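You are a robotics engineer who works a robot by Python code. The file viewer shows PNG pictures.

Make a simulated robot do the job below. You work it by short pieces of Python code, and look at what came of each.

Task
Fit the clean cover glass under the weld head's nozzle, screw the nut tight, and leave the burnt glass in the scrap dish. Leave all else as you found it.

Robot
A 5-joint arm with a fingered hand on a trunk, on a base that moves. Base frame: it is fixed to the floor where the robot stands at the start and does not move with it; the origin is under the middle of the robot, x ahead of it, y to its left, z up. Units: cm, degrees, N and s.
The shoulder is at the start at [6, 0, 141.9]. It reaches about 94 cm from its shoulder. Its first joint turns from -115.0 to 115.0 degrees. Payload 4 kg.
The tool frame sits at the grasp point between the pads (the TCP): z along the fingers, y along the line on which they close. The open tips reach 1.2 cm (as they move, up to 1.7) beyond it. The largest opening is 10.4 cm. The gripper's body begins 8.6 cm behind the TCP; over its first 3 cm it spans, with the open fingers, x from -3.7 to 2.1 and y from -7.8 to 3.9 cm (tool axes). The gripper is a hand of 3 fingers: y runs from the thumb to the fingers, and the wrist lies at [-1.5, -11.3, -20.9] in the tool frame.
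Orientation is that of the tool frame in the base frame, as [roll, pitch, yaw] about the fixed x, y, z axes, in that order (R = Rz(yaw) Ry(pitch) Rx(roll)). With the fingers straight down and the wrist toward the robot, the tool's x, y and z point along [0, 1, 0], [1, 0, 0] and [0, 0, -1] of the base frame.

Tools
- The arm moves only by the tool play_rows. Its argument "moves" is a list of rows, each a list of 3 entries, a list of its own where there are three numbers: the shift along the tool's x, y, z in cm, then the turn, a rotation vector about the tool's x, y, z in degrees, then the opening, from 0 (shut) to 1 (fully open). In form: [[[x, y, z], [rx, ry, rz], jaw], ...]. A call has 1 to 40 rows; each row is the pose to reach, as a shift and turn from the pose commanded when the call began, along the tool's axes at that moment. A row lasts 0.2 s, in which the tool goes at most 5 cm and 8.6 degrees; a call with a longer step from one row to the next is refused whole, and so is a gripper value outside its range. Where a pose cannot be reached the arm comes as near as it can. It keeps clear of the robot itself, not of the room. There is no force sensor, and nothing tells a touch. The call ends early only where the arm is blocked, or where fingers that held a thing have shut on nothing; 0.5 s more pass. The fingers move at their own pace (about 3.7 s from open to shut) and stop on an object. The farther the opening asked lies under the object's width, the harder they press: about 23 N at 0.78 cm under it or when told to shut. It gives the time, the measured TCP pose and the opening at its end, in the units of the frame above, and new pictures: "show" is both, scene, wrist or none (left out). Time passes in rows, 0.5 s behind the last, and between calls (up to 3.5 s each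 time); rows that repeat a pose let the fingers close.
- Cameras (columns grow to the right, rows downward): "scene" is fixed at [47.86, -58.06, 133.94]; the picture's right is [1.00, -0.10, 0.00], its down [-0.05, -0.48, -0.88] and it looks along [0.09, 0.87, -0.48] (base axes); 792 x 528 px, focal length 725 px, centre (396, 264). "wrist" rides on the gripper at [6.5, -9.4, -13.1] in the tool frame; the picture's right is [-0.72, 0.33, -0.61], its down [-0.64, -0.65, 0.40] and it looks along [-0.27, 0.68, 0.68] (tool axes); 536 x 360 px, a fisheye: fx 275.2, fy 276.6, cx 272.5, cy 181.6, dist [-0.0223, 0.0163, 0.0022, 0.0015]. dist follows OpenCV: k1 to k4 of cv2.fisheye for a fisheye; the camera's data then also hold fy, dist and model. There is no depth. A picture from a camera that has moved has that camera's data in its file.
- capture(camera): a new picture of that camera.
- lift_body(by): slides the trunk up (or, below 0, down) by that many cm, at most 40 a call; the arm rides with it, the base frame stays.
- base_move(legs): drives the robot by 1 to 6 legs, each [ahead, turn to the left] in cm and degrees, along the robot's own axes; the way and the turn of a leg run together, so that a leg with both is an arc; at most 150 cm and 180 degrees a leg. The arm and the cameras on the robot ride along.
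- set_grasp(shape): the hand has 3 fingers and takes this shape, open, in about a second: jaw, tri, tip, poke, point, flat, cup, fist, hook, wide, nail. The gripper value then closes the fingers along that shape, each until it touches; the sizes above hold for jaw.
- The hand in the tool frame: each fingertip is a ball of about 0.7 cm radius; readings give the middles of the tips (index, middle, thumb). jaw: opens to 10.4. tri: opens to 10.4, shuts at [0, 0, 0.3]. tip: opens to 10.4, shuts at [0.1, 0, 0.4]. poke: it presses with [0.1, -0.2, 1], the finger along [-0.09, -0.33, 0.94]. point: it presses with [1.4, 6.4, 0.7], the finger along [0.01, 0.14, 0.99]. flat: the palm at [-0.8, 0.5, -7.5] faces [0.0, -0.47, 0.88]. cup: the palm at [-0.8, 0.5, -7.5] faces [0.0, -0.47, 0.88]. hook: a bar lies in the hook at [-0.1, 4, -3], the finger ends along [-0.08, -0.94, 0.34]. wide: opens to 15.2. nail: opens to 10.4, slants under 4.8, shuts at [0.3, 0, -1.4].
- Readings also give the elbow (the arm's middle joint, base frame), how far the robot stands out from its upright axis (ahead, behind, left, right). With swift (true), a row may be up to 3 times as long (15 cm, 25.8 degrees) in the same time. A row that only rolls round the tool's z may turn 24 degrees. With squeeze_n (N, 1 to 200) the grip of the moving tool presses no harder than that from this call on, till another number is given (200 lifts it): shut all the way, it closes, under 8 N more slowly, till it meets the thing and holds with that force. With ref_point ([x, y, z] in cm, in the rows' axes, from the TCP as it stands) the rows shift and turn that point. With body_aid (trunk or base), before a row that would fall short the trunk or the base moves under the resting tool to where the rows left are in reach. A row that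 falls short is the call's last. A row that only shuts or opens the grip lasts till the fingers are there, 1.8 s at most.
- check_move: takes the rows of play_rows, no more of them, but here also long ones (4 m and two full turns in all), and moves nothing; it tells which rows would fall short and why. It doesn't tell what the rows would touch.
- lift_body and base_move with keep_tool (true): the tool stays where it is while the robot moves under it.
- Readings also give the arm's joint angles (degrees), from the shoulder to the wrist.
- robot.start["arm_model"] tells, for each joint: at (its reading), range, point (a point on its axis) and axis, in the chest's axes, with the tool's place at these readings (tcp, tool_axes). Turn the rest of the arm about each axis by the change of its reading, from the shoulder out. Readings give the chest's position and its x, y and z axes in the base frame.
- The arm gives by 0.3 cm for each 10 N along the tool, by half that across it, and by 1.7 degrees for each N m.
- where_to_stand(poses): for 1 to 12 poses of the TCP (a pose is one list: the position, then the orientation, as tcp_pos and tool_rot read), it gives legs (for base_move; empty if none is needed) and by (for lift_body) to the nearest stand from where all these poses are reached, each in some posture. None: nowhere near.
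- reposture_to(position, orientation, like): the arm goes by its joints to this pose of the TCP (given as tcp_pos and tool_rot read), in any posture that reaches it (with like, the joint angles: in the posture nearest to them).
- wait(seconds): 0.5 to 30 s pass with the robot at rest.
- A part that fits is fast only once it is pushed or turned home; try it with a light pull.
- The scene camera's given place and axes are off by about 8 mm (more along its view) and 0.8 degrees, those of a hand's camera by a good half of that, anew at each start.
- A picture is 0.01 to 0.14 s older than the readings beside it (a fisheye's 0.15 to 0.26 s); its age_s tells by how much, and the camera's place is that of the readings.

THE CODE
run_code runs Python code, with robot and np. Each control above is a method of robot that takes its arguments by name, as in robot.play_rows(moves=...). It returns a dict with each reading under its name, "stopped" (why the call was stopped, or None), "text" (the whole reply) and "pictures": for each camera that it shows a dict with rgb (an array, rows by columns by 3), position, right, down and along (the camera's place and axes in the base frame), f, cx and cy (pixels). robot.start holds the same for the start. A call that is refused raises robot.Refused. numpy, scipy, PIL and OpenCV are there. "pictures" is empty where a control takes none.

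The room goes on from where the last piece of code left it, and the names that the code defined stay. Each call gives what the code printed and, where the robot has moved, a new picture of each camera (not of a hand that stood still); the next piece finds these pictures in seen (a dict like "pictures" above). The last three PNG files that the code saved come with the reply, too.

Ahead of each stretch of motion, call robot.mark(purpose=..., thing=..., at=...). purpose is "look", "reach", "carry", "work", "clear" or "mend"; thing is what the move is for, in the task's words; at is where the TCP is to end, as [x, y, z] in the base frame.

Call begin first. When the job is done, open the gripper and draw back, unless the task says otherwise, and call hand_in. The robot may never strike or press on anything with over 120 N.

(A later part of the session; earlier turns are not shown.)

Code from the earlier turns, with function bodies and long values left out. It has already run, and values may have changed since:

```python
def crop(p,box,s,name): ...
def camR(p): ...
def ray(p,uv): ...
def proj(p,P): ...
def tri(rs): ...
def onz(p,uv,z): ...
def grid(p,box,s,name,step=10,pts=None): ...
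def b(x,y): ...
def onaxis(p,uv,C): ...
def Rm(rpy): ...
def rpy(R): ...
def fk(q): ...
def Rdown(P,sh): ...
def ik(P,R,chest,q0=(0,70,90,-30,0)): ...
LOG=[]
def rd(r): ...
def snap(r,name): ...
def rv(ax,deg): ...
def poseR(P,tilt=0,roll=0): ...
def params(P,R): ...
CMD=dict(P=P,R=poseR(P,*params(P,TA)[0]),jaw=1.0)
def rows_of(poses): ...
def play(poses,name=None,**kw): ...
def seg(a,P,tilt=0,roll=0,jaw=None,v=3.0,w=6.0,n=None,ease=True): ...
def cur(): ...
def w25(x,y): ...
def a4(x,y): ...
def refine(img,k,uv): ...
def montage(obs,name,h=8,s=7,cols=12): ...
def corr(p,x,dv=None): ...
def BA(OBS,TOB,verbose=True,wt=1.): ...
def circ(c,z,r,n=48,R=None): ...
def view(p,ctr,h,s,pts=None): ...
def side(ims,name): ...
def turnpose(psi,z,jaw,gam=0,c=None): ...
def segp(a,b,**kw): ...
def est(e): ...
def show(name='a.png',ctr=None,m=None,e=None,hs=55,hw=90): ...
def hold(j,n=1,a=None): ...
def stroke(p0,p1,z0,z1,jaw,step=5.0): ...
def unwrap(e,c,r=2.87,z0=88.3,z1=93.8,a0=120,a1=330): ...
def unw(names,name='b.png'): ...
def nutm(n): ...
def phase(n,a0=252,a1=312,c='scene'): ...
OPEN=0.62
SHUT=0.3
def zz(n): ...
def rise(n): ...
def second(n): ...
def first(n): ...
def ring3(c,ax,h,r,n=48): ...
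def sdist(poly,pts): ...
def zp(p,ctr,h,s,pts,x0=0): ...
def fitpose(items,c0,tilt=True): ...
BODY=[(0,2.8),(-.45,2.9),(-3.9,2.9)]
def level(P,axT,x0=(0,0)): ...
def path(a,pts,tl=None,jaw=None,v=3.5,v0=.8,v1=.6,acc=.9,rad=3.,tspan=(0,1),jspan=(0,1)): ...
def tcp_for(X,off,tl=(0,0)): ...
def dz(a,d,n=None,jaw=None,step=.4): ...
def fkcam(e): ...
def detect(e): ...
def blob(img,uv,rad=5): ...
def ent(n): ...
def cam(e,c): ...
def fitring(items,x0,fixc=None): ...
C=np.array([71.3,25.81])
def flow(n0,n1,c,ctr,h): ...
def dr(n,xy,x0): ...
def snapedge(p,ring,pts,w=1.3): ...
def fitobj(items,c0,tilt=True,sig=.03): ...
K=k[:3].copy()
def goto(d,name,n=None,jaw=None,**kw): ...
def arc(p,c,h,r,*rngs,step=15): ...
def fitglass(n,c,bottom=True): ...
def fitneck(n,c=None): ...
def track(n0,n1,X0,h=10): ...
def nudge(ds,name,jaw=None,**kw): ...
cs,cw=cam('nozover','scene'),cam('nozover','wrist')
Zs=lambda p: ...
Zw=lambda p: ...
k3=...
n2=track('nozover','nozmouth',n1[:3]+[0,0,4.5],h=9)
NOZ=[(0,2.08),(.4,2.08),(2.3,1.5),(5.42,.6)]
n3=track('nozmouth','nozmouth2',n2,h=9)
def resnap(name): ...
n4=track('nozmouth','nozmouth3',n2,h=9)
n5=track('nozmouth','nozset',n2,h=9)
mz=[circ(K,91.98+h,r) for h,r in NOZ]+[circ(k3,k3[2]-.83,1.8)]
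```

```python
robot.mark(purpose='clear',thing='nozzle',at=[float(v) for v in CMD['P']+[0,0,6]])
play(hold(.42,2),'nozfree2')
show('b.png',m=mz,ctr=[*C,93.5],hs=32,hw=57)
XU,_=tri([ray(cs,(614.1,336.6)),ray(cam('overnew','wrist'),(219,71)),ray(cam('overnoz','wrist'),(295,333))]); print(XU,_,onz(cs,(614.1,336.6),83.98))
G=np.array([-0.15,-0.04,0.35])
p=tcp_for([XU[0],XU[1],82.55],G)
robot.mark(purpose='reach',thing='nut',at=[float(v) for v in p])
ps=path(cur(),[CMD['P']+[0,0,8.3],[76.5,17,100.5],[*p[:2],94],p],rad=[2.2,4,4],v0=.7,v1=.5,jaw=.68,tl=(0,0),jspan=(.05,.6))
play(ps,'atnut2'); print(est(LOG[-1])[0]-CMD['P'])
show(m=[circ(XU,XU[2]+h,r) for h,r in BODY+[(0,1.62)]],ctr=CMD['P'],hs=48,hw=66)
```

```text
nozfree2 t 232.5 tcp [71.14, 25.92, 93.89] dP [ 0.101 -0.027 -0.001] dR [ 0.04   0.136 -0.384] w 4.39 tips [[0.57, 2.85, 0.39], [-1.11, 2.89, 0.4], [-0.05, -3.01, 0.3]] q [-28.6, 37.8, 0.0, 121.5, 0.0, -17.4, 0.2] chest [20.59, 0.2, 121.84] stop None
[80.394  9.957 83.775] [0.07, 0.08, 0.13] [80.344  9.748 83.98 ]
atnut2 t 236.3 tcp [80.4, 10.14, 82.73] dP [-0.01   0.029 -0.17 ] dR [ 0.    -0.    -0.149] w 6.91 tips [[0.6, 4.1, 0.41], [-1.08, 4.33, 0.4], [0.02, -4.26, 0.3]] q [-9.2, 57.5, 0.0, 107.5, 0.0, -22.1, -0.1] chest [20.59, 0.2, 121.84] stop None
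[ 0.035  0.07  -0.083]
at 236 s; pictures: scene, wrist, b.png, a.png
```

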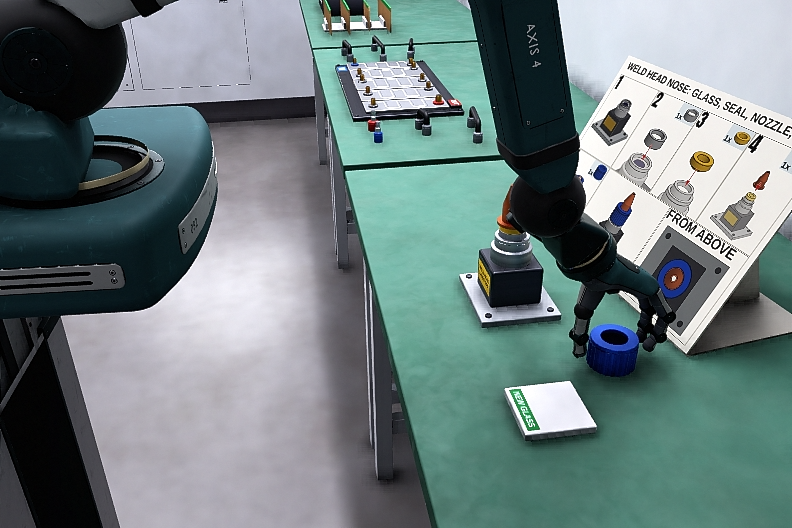

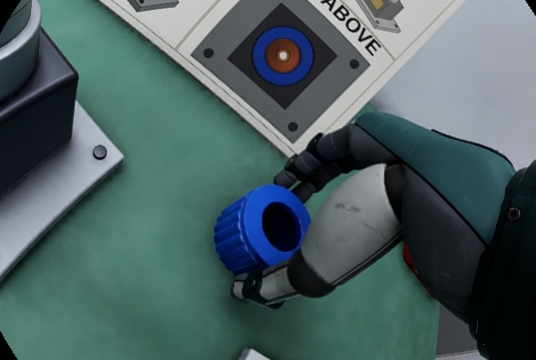

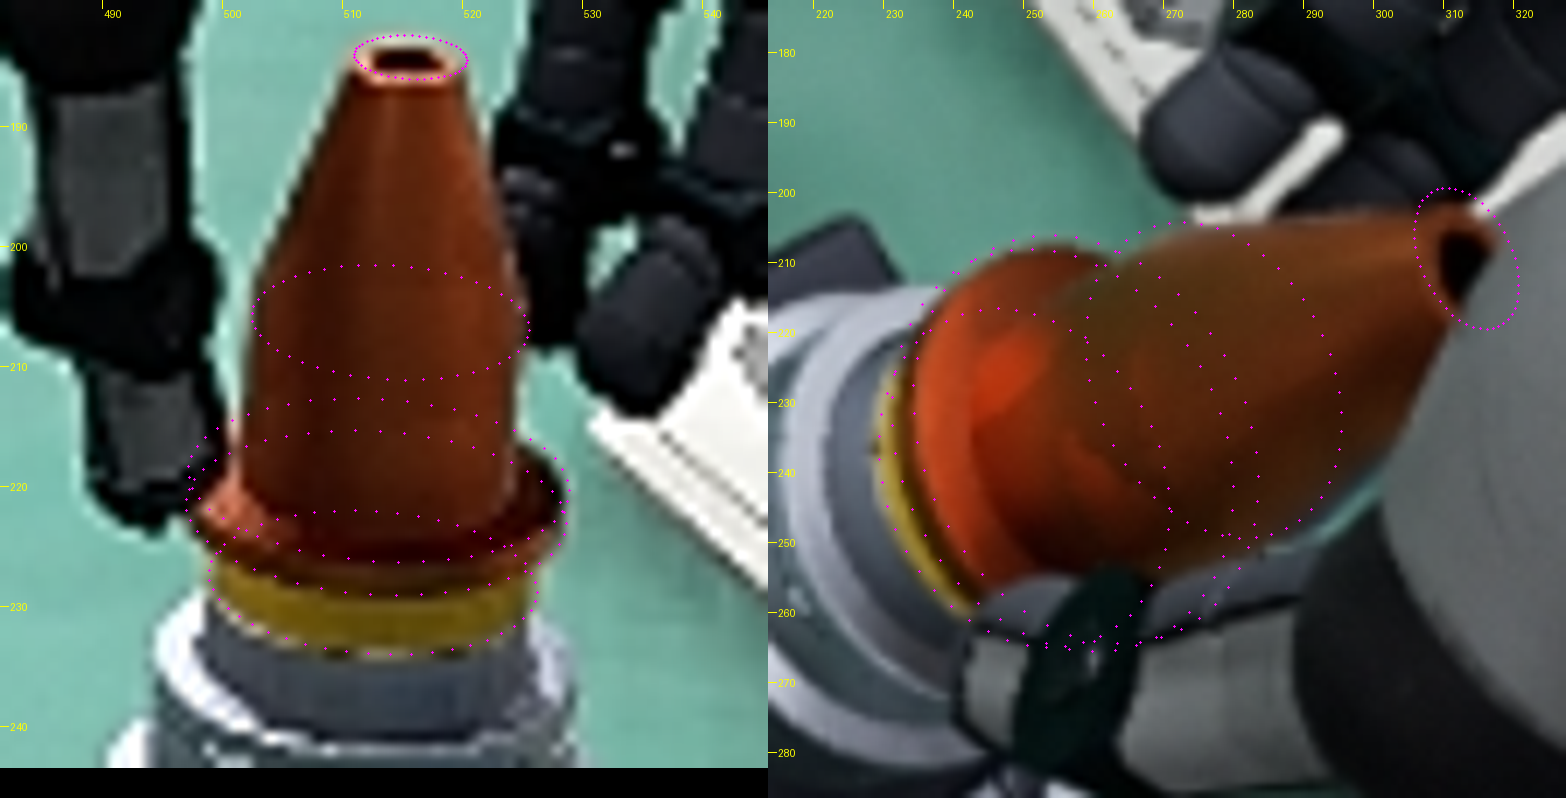

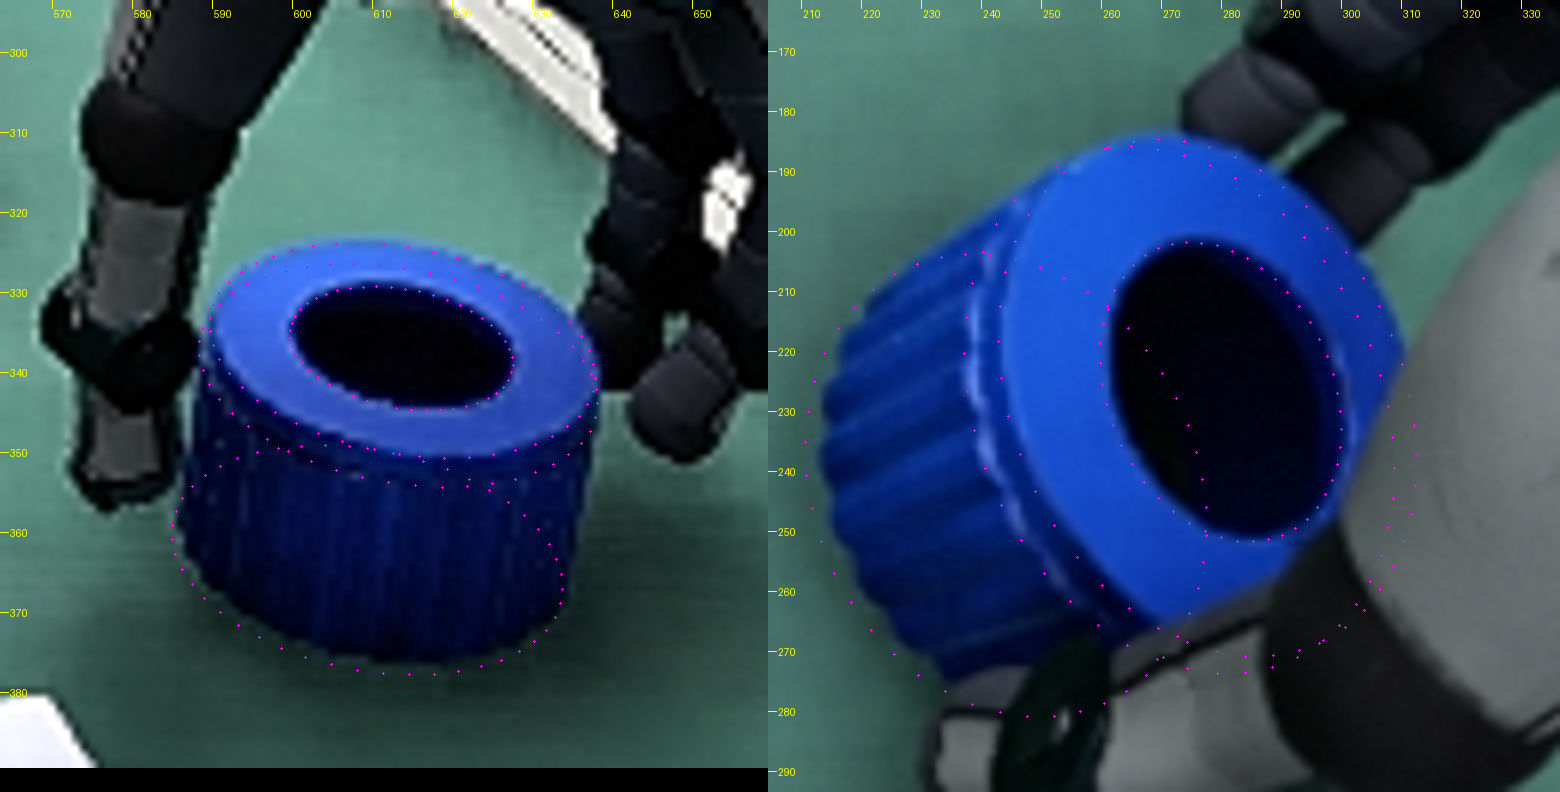

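```python
play(hold(SHUT,2),'nutgrip2',squeeze_n=12)
BODY=[(0,1.62),(0,2.8),(-.45,2.9),(-3.7,2.87)]
if 4.3<LOG[-1]['gripper_width']<5.5:
    p=tcp_for([71.26,25.77,96.4],G)
    robot.mark(purpose='carry',thing='nut',at=[float(p[0]),float(p[1]),92.35])
    ps=path(cur(),[CMD['P']+[0,0,13],[76.5,17,103],p+[0,0,6.6],p],rad=[6,4,2.0],v0=.5,v1=.6,v=3.2)
    print(len(ps),[(round(float(np.linalg.norm(q[0][:2]-p[:2])),1),round(float(q[0][2]),1)) for q in ps])
    play(ps,'nutover'); print(est(LOG[-1])[0]-CMD['P'])
    show(m=[circ([71.26,25.77],97.72+h,r) for h,r in BODY],ctr=[*C,94.8],hs=38,hw=57)
```

```text
nutgrip2 t 237.6 tcp [80.41, 10.14, 82.75] dP [ 0.     0.029 -0.15 ] dR [ 0.016 -0.099 -0.149] w 4.85 tips [[0.56, 3.14, 0.38], [-1.06, 3.09, 0.46], [0.08, -3.38, 0.27]] q [-9.2, 57.5, 0.0, 107.6, 0.0, -22.1, -0.1] chest [20.6, 0.2, 121.84] stop None
17 [(18.3, 83.4), (18.3, 84.3), (18.3, 85.7), (18.3, 88.4), (18.2, 91.6), (17.5, 94.7), (16.1, 97.5), (13.9, 99.8), (11.3, 101.8), (8.4, 102.9), (5.2, 103.2), (2.0, 103.3), (0.0, 101.5), (0.0, 99.4), (0.0, 98.2), (0.0, 97.4), (0.0, 96.8)]
nutover t 241.5 tcp [71.23, 25.92, 96.74] dP [ 0.007 -0.001 -0.01 ] dR [-0.183  0.128  0.039] w 4.85 tips [[0.56, 3.14, 0.38], [-1.06, 3.09, 0.46], [0.08, -3.38, 0.27]] q [-28.6, 33.5, 0.0, 121.2, 0.0, -11.6, -0.2] chest [20.59, 0.2, 121.84] stop None
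[0.017 0.05  0.043]
at 241 s; pictures: scene, wrist, a.png
```

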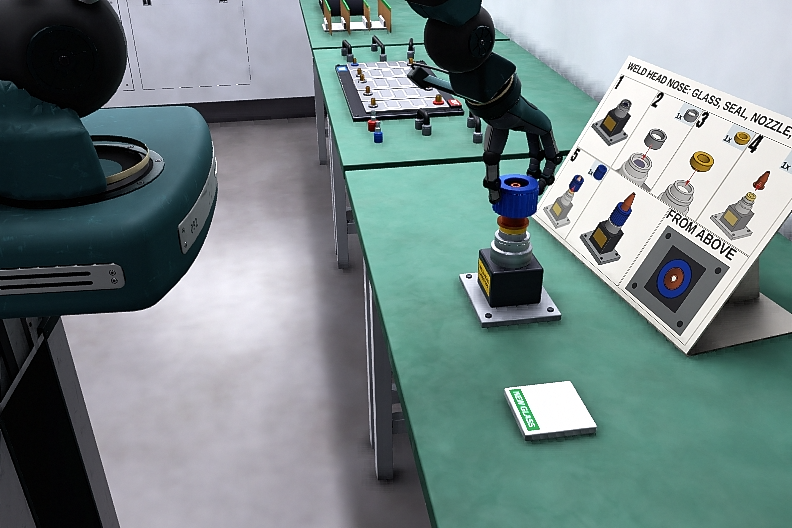

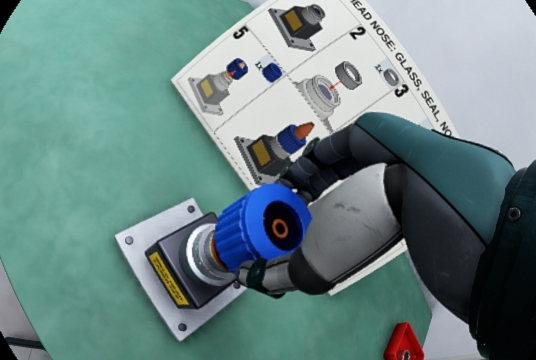

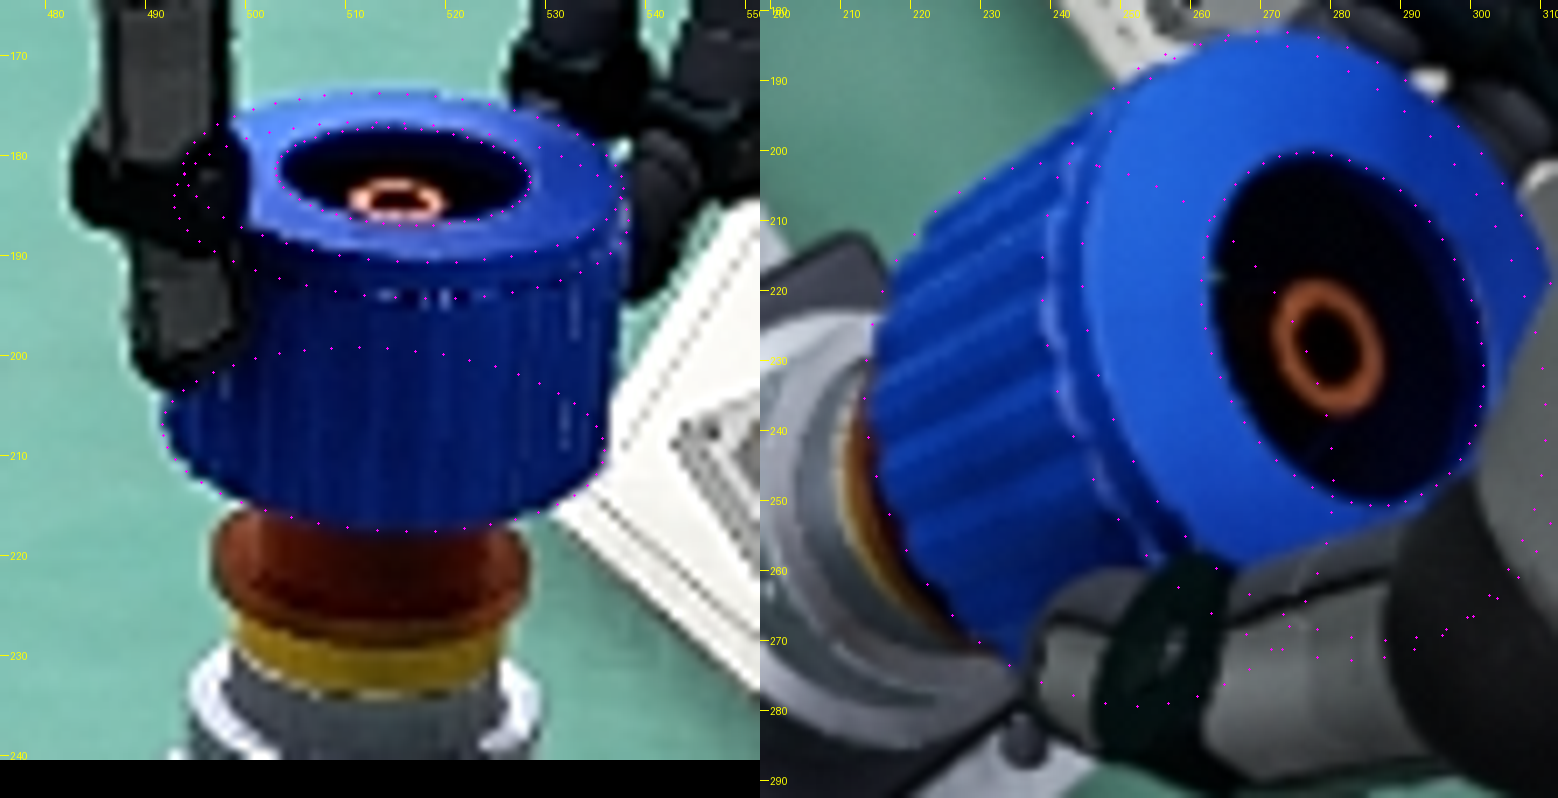

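```python
play(path(cur(),[CMD['P']+[.01,.01,-3.65]],v=.8,v0=.7,v1=.4),'nutmouth'); print(est(LOG[-1])[0]-CMD['P'])
def fitnut(n,c):
    cs,cw=cam(n,'scene'),cam(n,'wrist')
    return fitobj([arc(cw,c,0,1.62,(75,200)),arc(cw,c,0,2.8,(45,90)),arc(cw,c,-3.7,2.82,(105,180)),arc(cs,c,0,2.8,(225,330)),arc(cs,c,-3.7,2.85,(170,345))],c)
u1=fitnut('nutmouth',np.array([71.27,25.78,94.07])); fitneck('nutmouth')
show(m=[circ(K,94.07+h,r) for h,r in BODY]+mz[3:4],ctr=[*C,93],hs=38,hw=57)
```

```text
nutmouth t 242.9 tcp [71.2, 25.91, 93.02] dP [-0.033 -0.021 -0.08 ] dR [-0.183  0.128  0.035] w 4.85 tips [[0.56, 3.14, 0.38], [-1.06, 3.09, 0.46], [0.08, -3.38, 0.27]] q [-28.5, 39.2, 0.0, 120.2, 0.0, -16.2, -0.2] chest [20.61, 0.21, 121.84] stop None
[-0.037 -0.038 -0.056]
pos [71.392 25.774 94.026] tilt deg [ 1.258 -0.746] dr [ 0.015  0.025  0.021 -0.022  0.044] sd [0.019 0.018 0.024] [0.421 0.396] rms 0.33
pos [71.309 25.752 90.078] tilt deg [ 0. -0.] dr [ 0.057  0.139  0.011 -0.026] sd [0.022 0.018 0.028] [0.006 0.006] rms 0.52
at 243 s; pictures: scene, wrist, a.png
```

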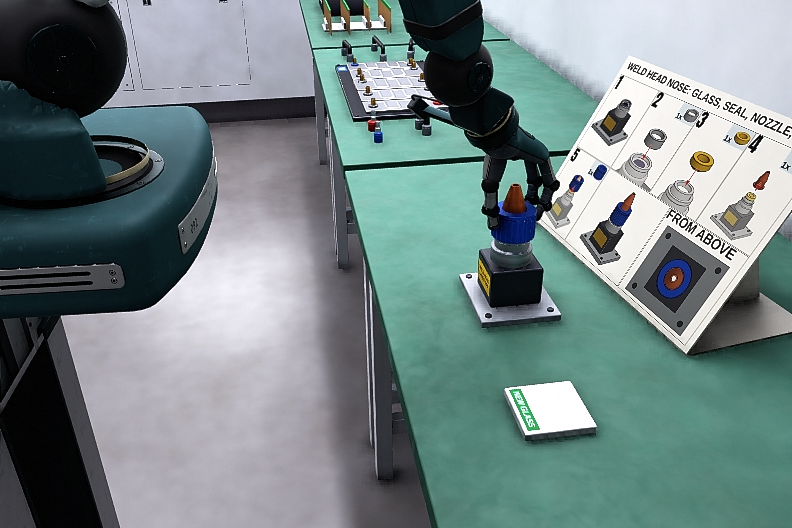

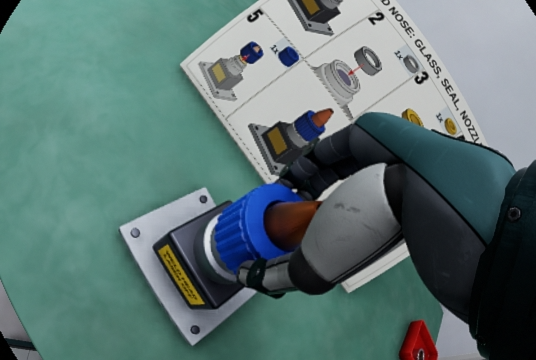

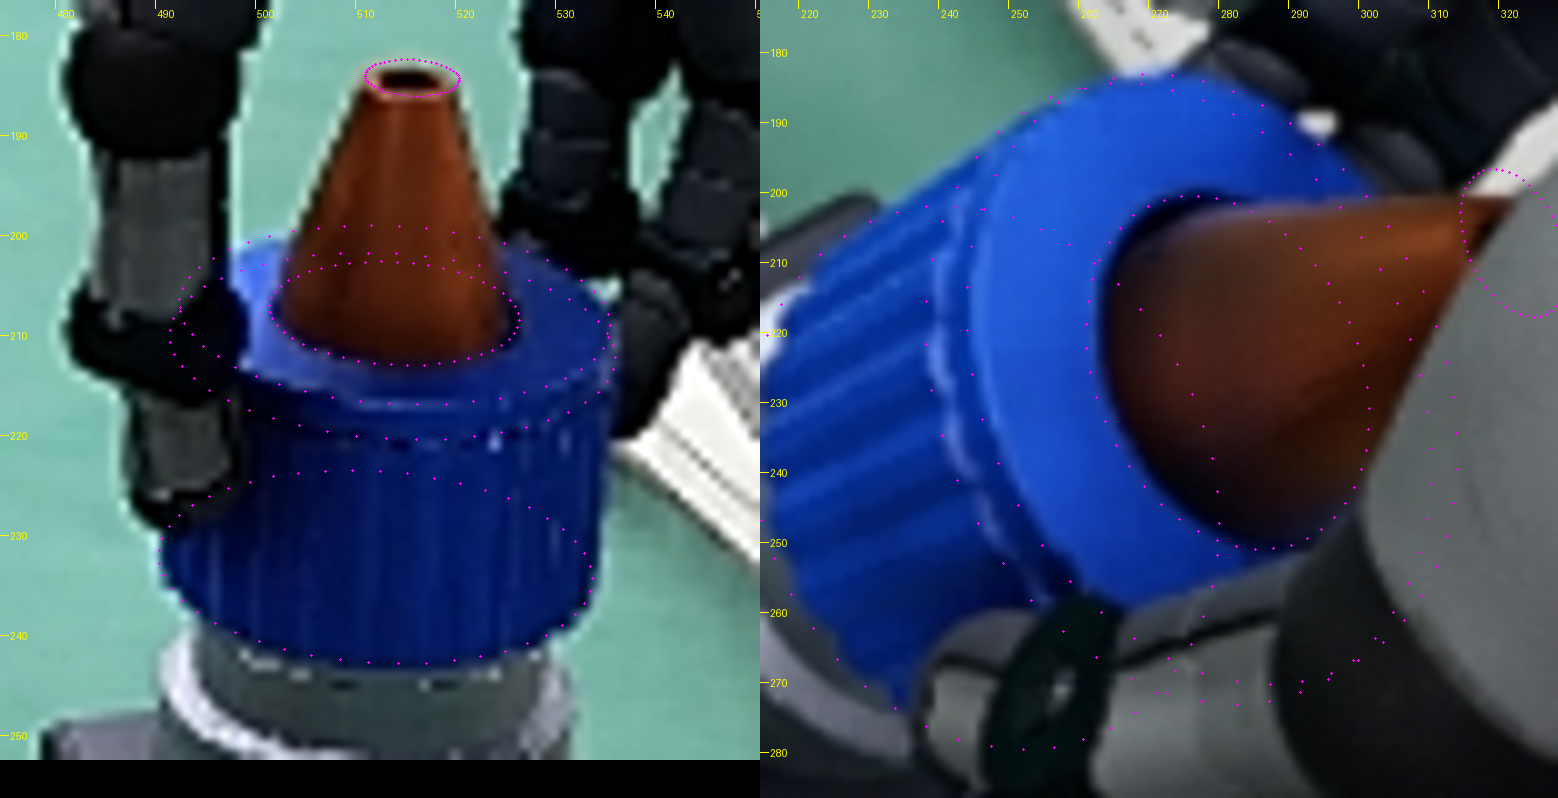

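```python
print('thread end'); fitnut('s17a',np.array([71.29,25.8,93.3])); print('tight'); fitnut('s1a',np.array([71.29,25.8,92.87]))
nudge([[-.04,0,-.15],[-.04,0,-.4],[-.04,0,-.6],[-.04,0,-.8]],'nutset'); print(est(LOG[-1])[0]-CMD['P'])
u2=fitnut('nutset',np.array([71.31,25.79,93.3]))
show(m=[circ(K,93.32+h,r) for h,r in BODY]+mz[3:4],ctr=[*C,92.5],hs=38,hw=57)
show('b.png',m=[circ(K,93.32+h,r) for h,r in BODY]+mz[3:4],ctr=[*C,92.5],hs=38,hw=57,e=ent('s17a'))
```

```text
thread end
pos [71.361 25.882 93.277] tilt deg [0.833 0.596] dr [ 0.018  0.027  0.01   0.028 -0.013] sd [0.018 0.019 0.023] [0.474 0.475] rms 0.33
tight
pos [71.405 25.802 92.86 ] tilt deg [0.917 0.185] dr [ 0.027  0.053  0.025 -0.023  0.036] sd [0.023 0.022 0.029] [0.645 0.537] rms 0.62
nutset t 243.9 tcp [71.21, 25.95, 92.32] dP [0.017 0.019 0.02 ] dR [-0.136  0.04   0.013] w 4.86 tips [[0.56, 3.14, 0.38], [-1.06, 3.09, 0.46], [0.08, -3.38, 0.27]] q [-28.6, 40.3, 0.0, 119.9, 0.0, -17.1, -0.1] chest [20.6, 0.2, 121.84] stop None
[0.011 0.035 0.089]
pos [71.337 25.775 93.365] tilt deg [0.858 0.14 ] dr [0.016 0.029 0.061 0.005 0.012] sd [0.019 0.02  0.022] [0.466 0.441] rms 0.36
at 244 s; pictures: scene, wrist, a.png, b.png
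```

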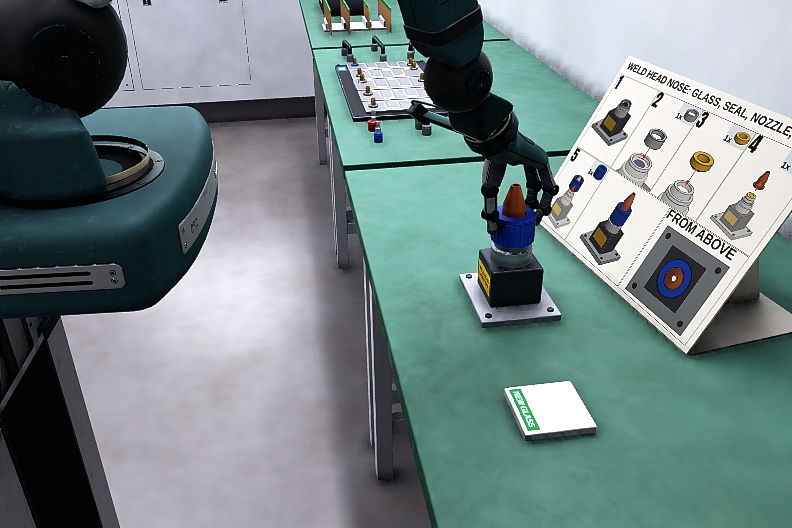

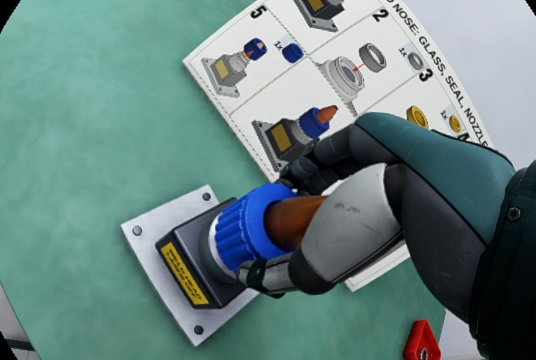

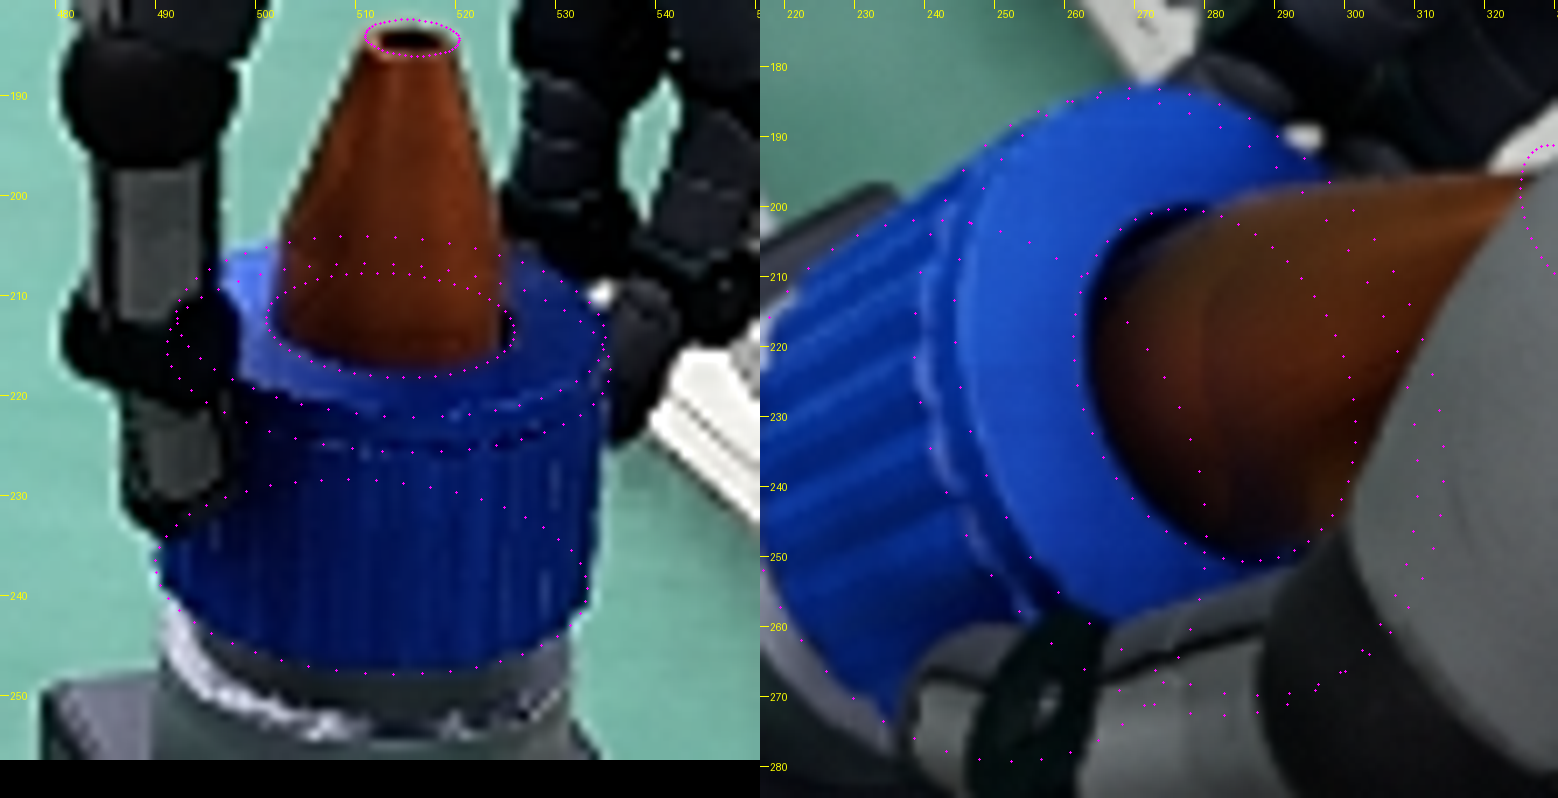

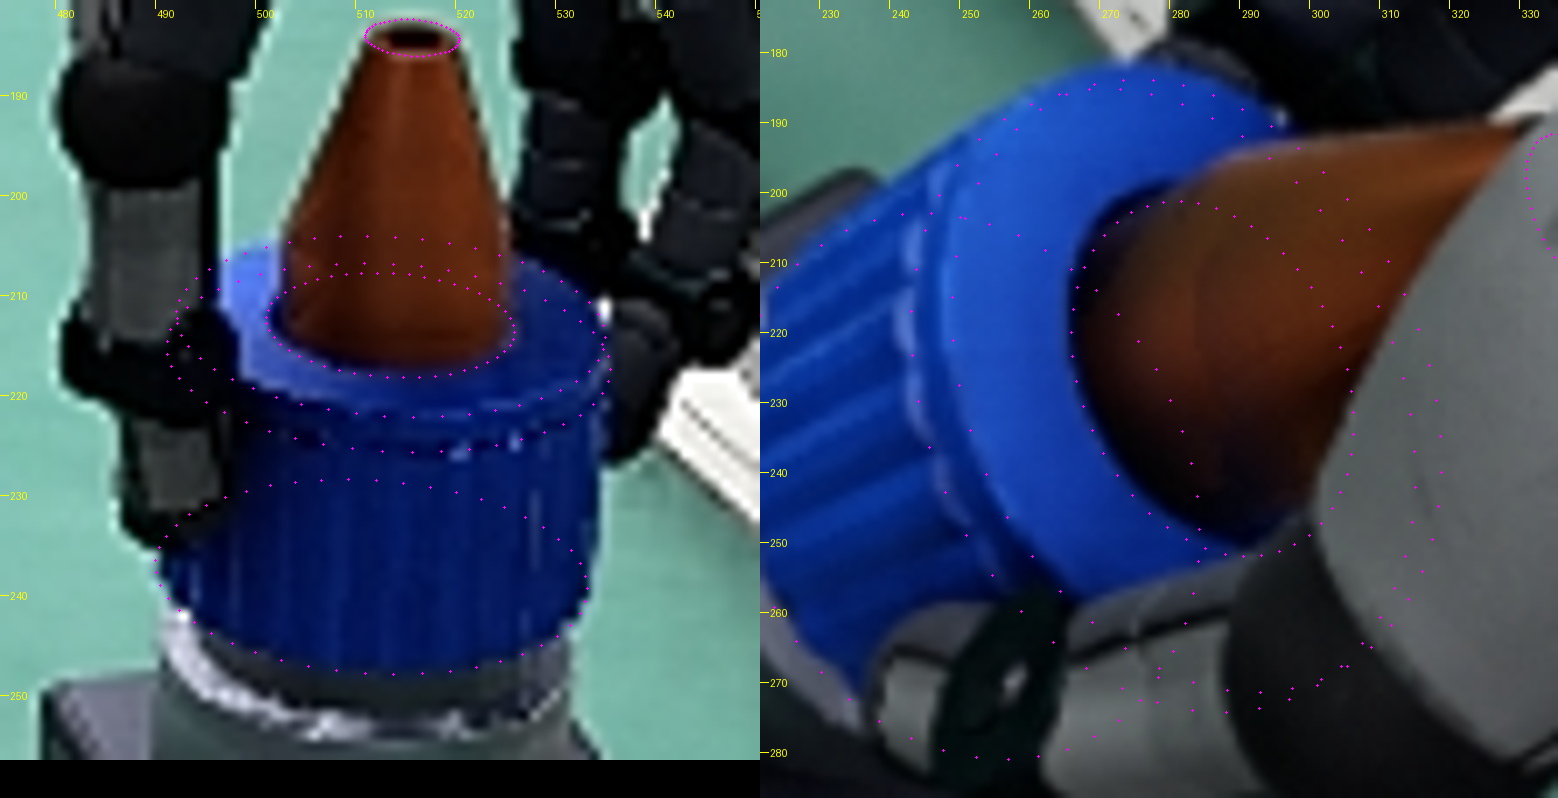

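```python
c0=CMD['P']+CMD['R']@G; print(c0); C=np.array([71.25,25.80]); AL0=np.degrees(np.arctan2(*CMD['R'][[1,0],1])); z0=c0[2]
robot.mark(purpose='work',thing='nut',at=[float(v) for v in turnpose(-34,z0-.25,0)[0]])
play([turnpose(0,z0-.17,SHUT)]+stroke(0,-14,z0-.17,z0-.27,SHUT,step=3.6),'t1a'); print(est(LOG[-1])[0]-CMD['P'])
print(zz('s17a'),zz('nutset'),phase('nutset'),zz('t1a'),phase('t1a'))
fitnut('t1a',np.array([71.31,25.79,93.3]))
show(m=[circ(K,93.3+h,r) for h,r in BODY]+mz[3:4],ctr=[*C,92.5],hs=42,hw=66)
```

```text
[71.23 25.78 91.95]
t1a t 245.3 tcp [71.33, 25.96, 92.4] dP [0.063 0.065 0.349] dR [-0.08  -0.225  0.079] w 4.87 tips [[0.59, 3.04, 0.39], [-1.11, 2.99, 0.36], [0.08, -3.38, 0.27]] q [-27.5, 40.7, 0.0, 121.3, 0.0, -20.2, 16.0] chest [20.56, 0.19, 121.84] stop None
[0.024 0.053 0.306]
(89.341, 93.3) (89.361, 93.011) (12.6, 2.35) (89.348, 93.376) (13.9, 2.11)
pos [71.292 25.737 93.402] tilt deg [-0.536 -0.491] dr [-0.025 -0.038 -0.006 -0.041  0.032] sd [0.018 0.019 0.026] [0.482 0.441] rms 0.53
at 245 s; pictures: scene, wrist, a.png
```

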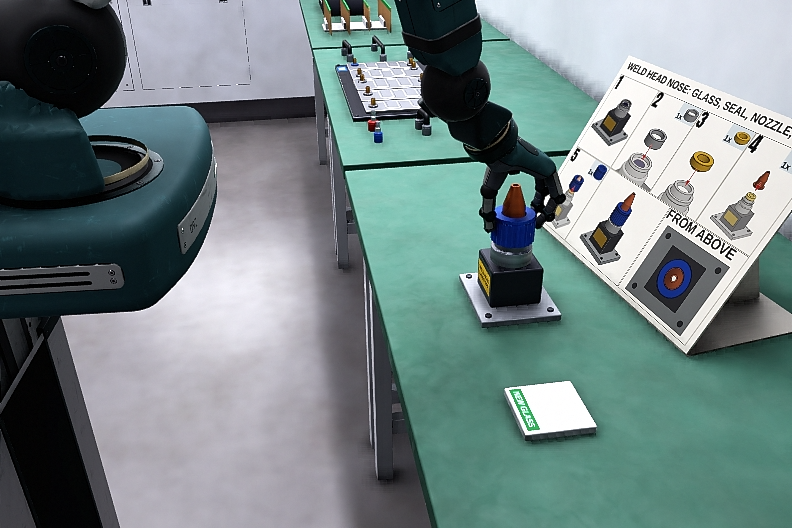

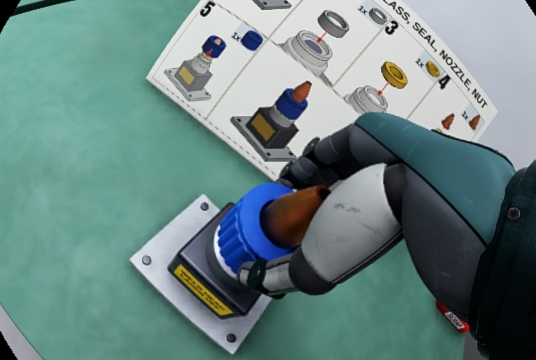

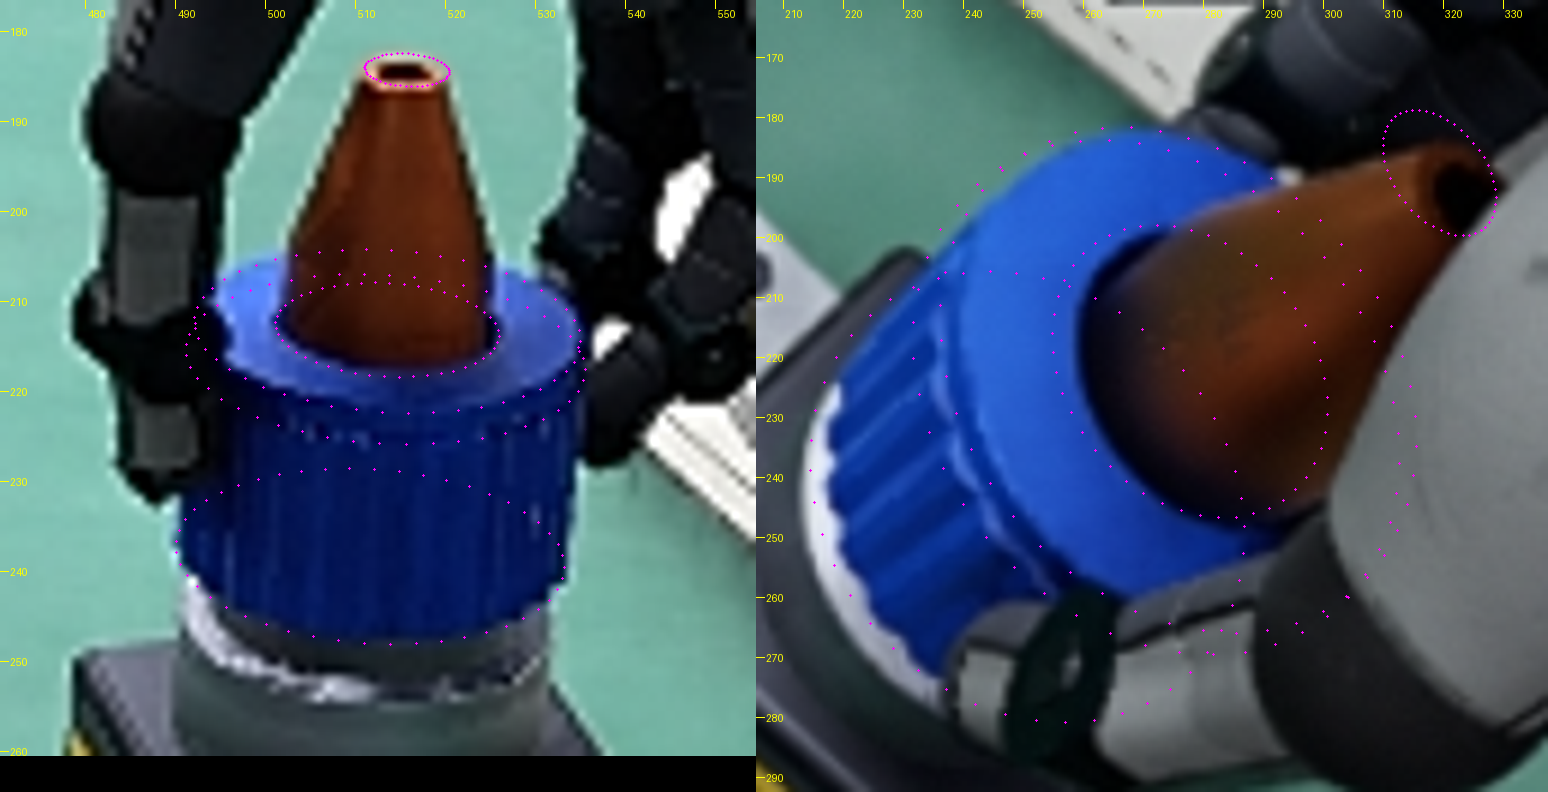

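```python
play(stroke(-14,-36,z0-.2,z0-.12,SHUT,step=4.8),'t1b'); print(zz('t1b'),phase('t1b'))
print('ref tight',zz('grip1'),phase('grip1'))
ZN=z0-.12; TOT=36
def tighten(name,zg,**kw):
    global ZN
    r=play(hold(OPEN,1)+stroke(-36,36,ZN,zg,OPEN,step=4.8)+hold(SHUT,2,turnpose(36,zg,0))+stroke(36,-36,zg,zg-.1,SHUT,step=4.8),name,**kw); ZN=zg-.1
    print('   ',zz(name),phase(name,222,300),rise(name)); return r
print(phase('t1b',222,300),rise('t1b'),phase('grip1',222,300),rise('grip1'))
tighten('t2',91.85); tighten('t3',91.82)
mt=[circ(K,92.86+h,r) for h,r in BODY]+mz[3:4]
show(m=mt,ctr=[*C,92.5],hs=42,hw=66); show('b.png',m=mt,ctr=[*C,92.5],hs=42,hw=66,e=ent('t1b'))
```

```text
t1b t 246.6 tcp [71.22, 25.67, 92.08] dP [-0.064 -0.08  -0.128] dR [-0.258 -0.054 -0.036] w 4.88 tips [[0.58, 3.11, 0.39], [-1.06, 3.03, 0.32], [0.08, -3.38, 0.27]] q [-26.0, 43.4, 0.0, 127.2, 0.0, -36.7, 43.5] chest [20.61, 0.22, 121.84] stop None
(89.298, 93.396) (5.1, 1.54)
ref tight (88.968, 92.925) (4.4, 1.64)
(7.4, 2.11) [217.195 222.697] (6.7, 2.35) [220.697 225.221]
t2 t 255.1 tcp [71.27, 25.7, 92.16] dP [-0.014 -0.05   0.032] dR [-0.07  -0.166  0.014] w 4.75 tips [[0.48, 3.13, 0.36], [-1.05, 3.1, 0.3], [0.12, -3.31, 0.35]] q [-26.0, 43.7, 0.0, 127.2, 0.0, -37.3, 43.6] chest [20.6, 0.19, 121.84] stop None
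    (89.283, 93.366) (14.1, 2.18) [217.489 222.439]
t3 t 263.7 tcp [71.37, 25.74, 92.09] dP [ 0.086 -0.01  -0.008] dR [-0.136  0.105 -0.037] w 4.77 tips [[0.56, 3.07, 0.37], [-1.07, 3.02, 0.35], [0.1, -3.48, 0.29]] q [-26.0, 43.7, 0.0, 126.9, 0.0, -36.8, 43.6] chest [20.61, 0.24, 121.84] stop None
    (89.25, 93.329) (2.4, 2.27) [218.019 222.472]
at 264 s; pictures: scene, wrist, a.png, b.png
```

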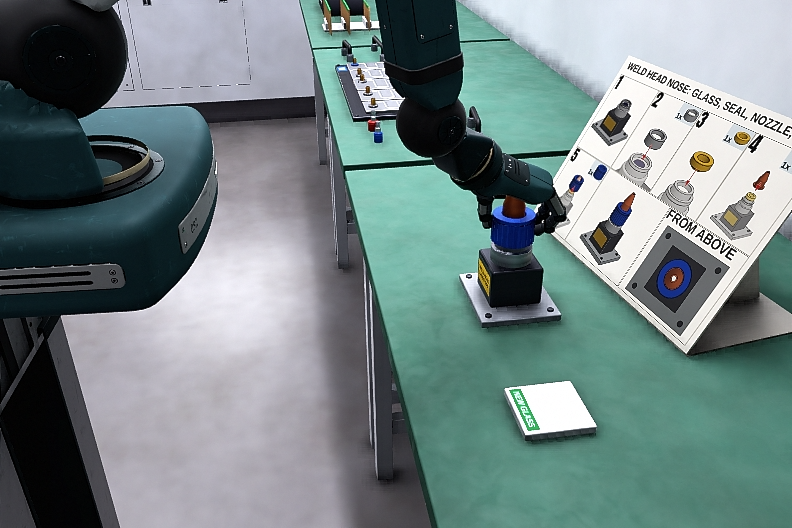

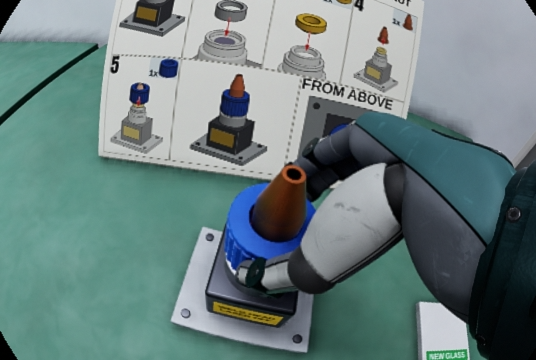

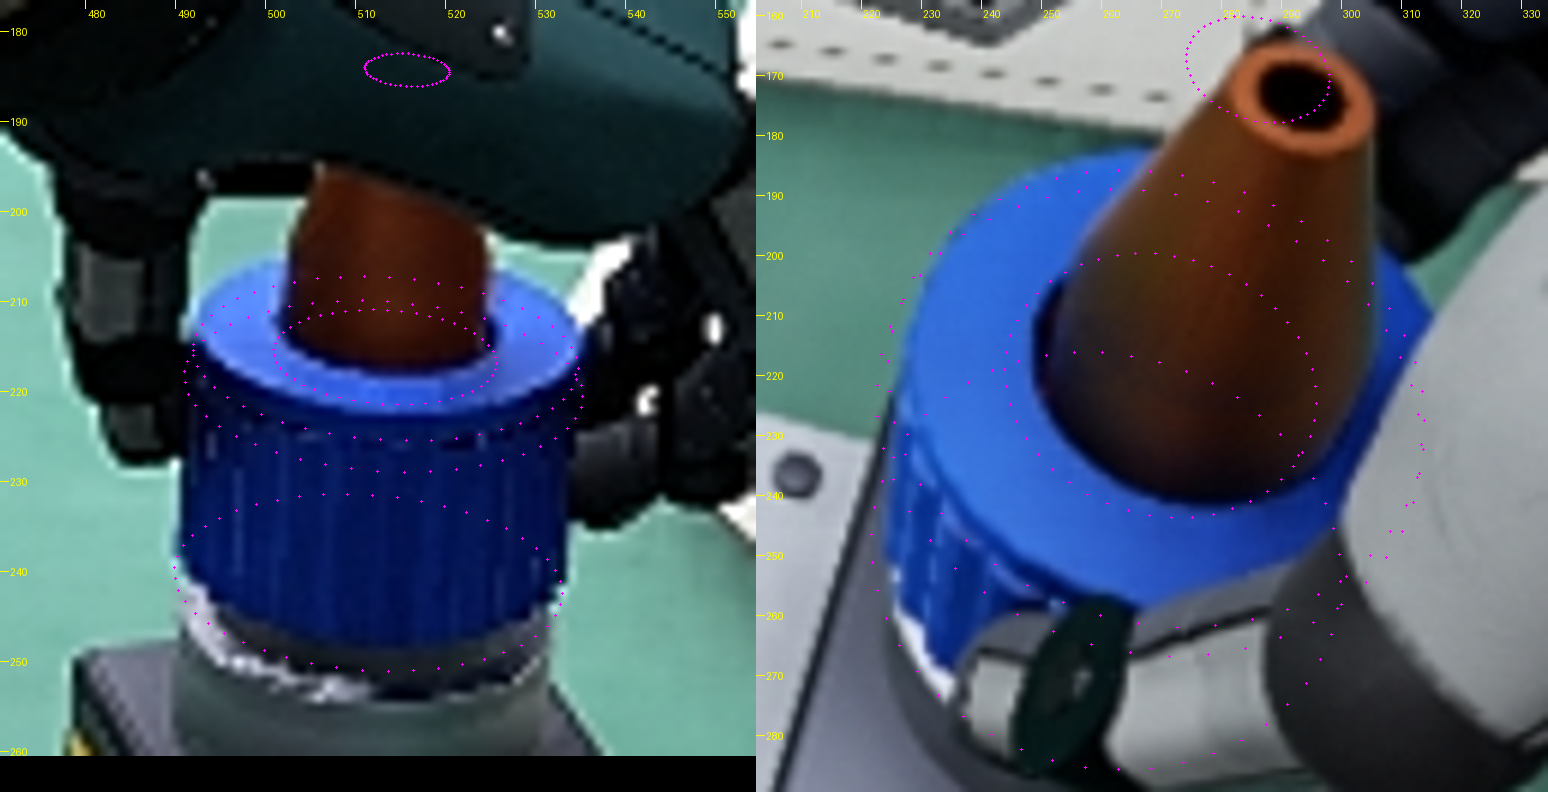

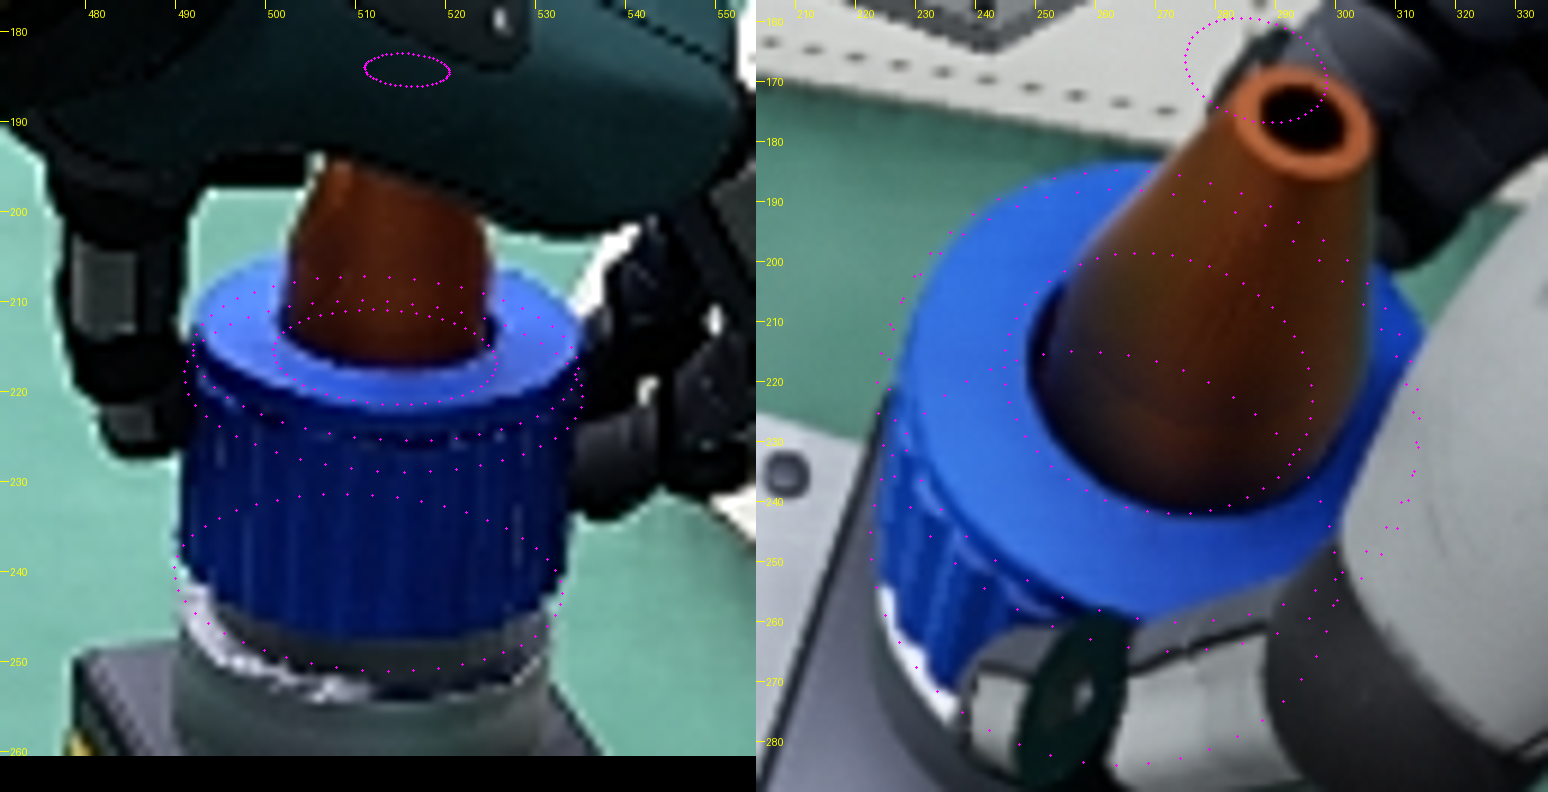

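```python
import io,contextlib
zg=91.82; zprev=zz('t3')[1]
for i in range(4,15):
    zg-=.03
    with contextlib.redirect_stdout(io.StringIO()): r=tighten('t%d'%i,zg)
    z=zz('t%d'%i); print(i,z,phase('t%d'%i,222,300),rise('t%d'%i),r['gripper_width'],r['joint angles'][6],r['stopped'])
    if r['stopped'] or abs(z[1]-zprev+.03)>.09: break
    zprev=z[1]
show(m=mt,ctr=[*C,92.5],hs=42,hw=66)
```

```text
4 (89.207, 93.302) (5.9, 2.09) [218.226 222.496] 4.76 43.4 None
5 (89.222, 93.286) (15.0, 2.34) [218.422 222.628] 4.8 43.5 None
6 (89.195, 93.205) (3.9, 1.95) [218.487 223.105] 4.81 43.7 None
7 (89.145, 93.178) (7.6, 2.03) [218.82  223.289] 4.82 43.6 None
8 (89.145, 93.173) (0.2, 2.28) [219.112 223.342] 4.8 43.5 None
9 (89.118, 93.162) (3.7, 2.0) [219.251 223.457] 4.79 43.5 None
10 (89.068, 93.086) (9.4, 1.72) [219.381 223.855] 4.86 43.5 None
11 (89.082, 93.059) (2.2, 2.06) [219.456 224.127] 4.77 43.5 None
12 (89.046, 93.046) (4.9, 2.33) [219.898 224.346] 4.85 43.9 None
13 (89.012, 93.046) (12.7, 2.51) [220.162 224.269] 4.78 43.6 None
14 (88.997, 93.018) (2.6, 2.42) [220.273 224.571] 4.8 43.7 None
at 357 s; pictures: scene, wrist, a.png
```

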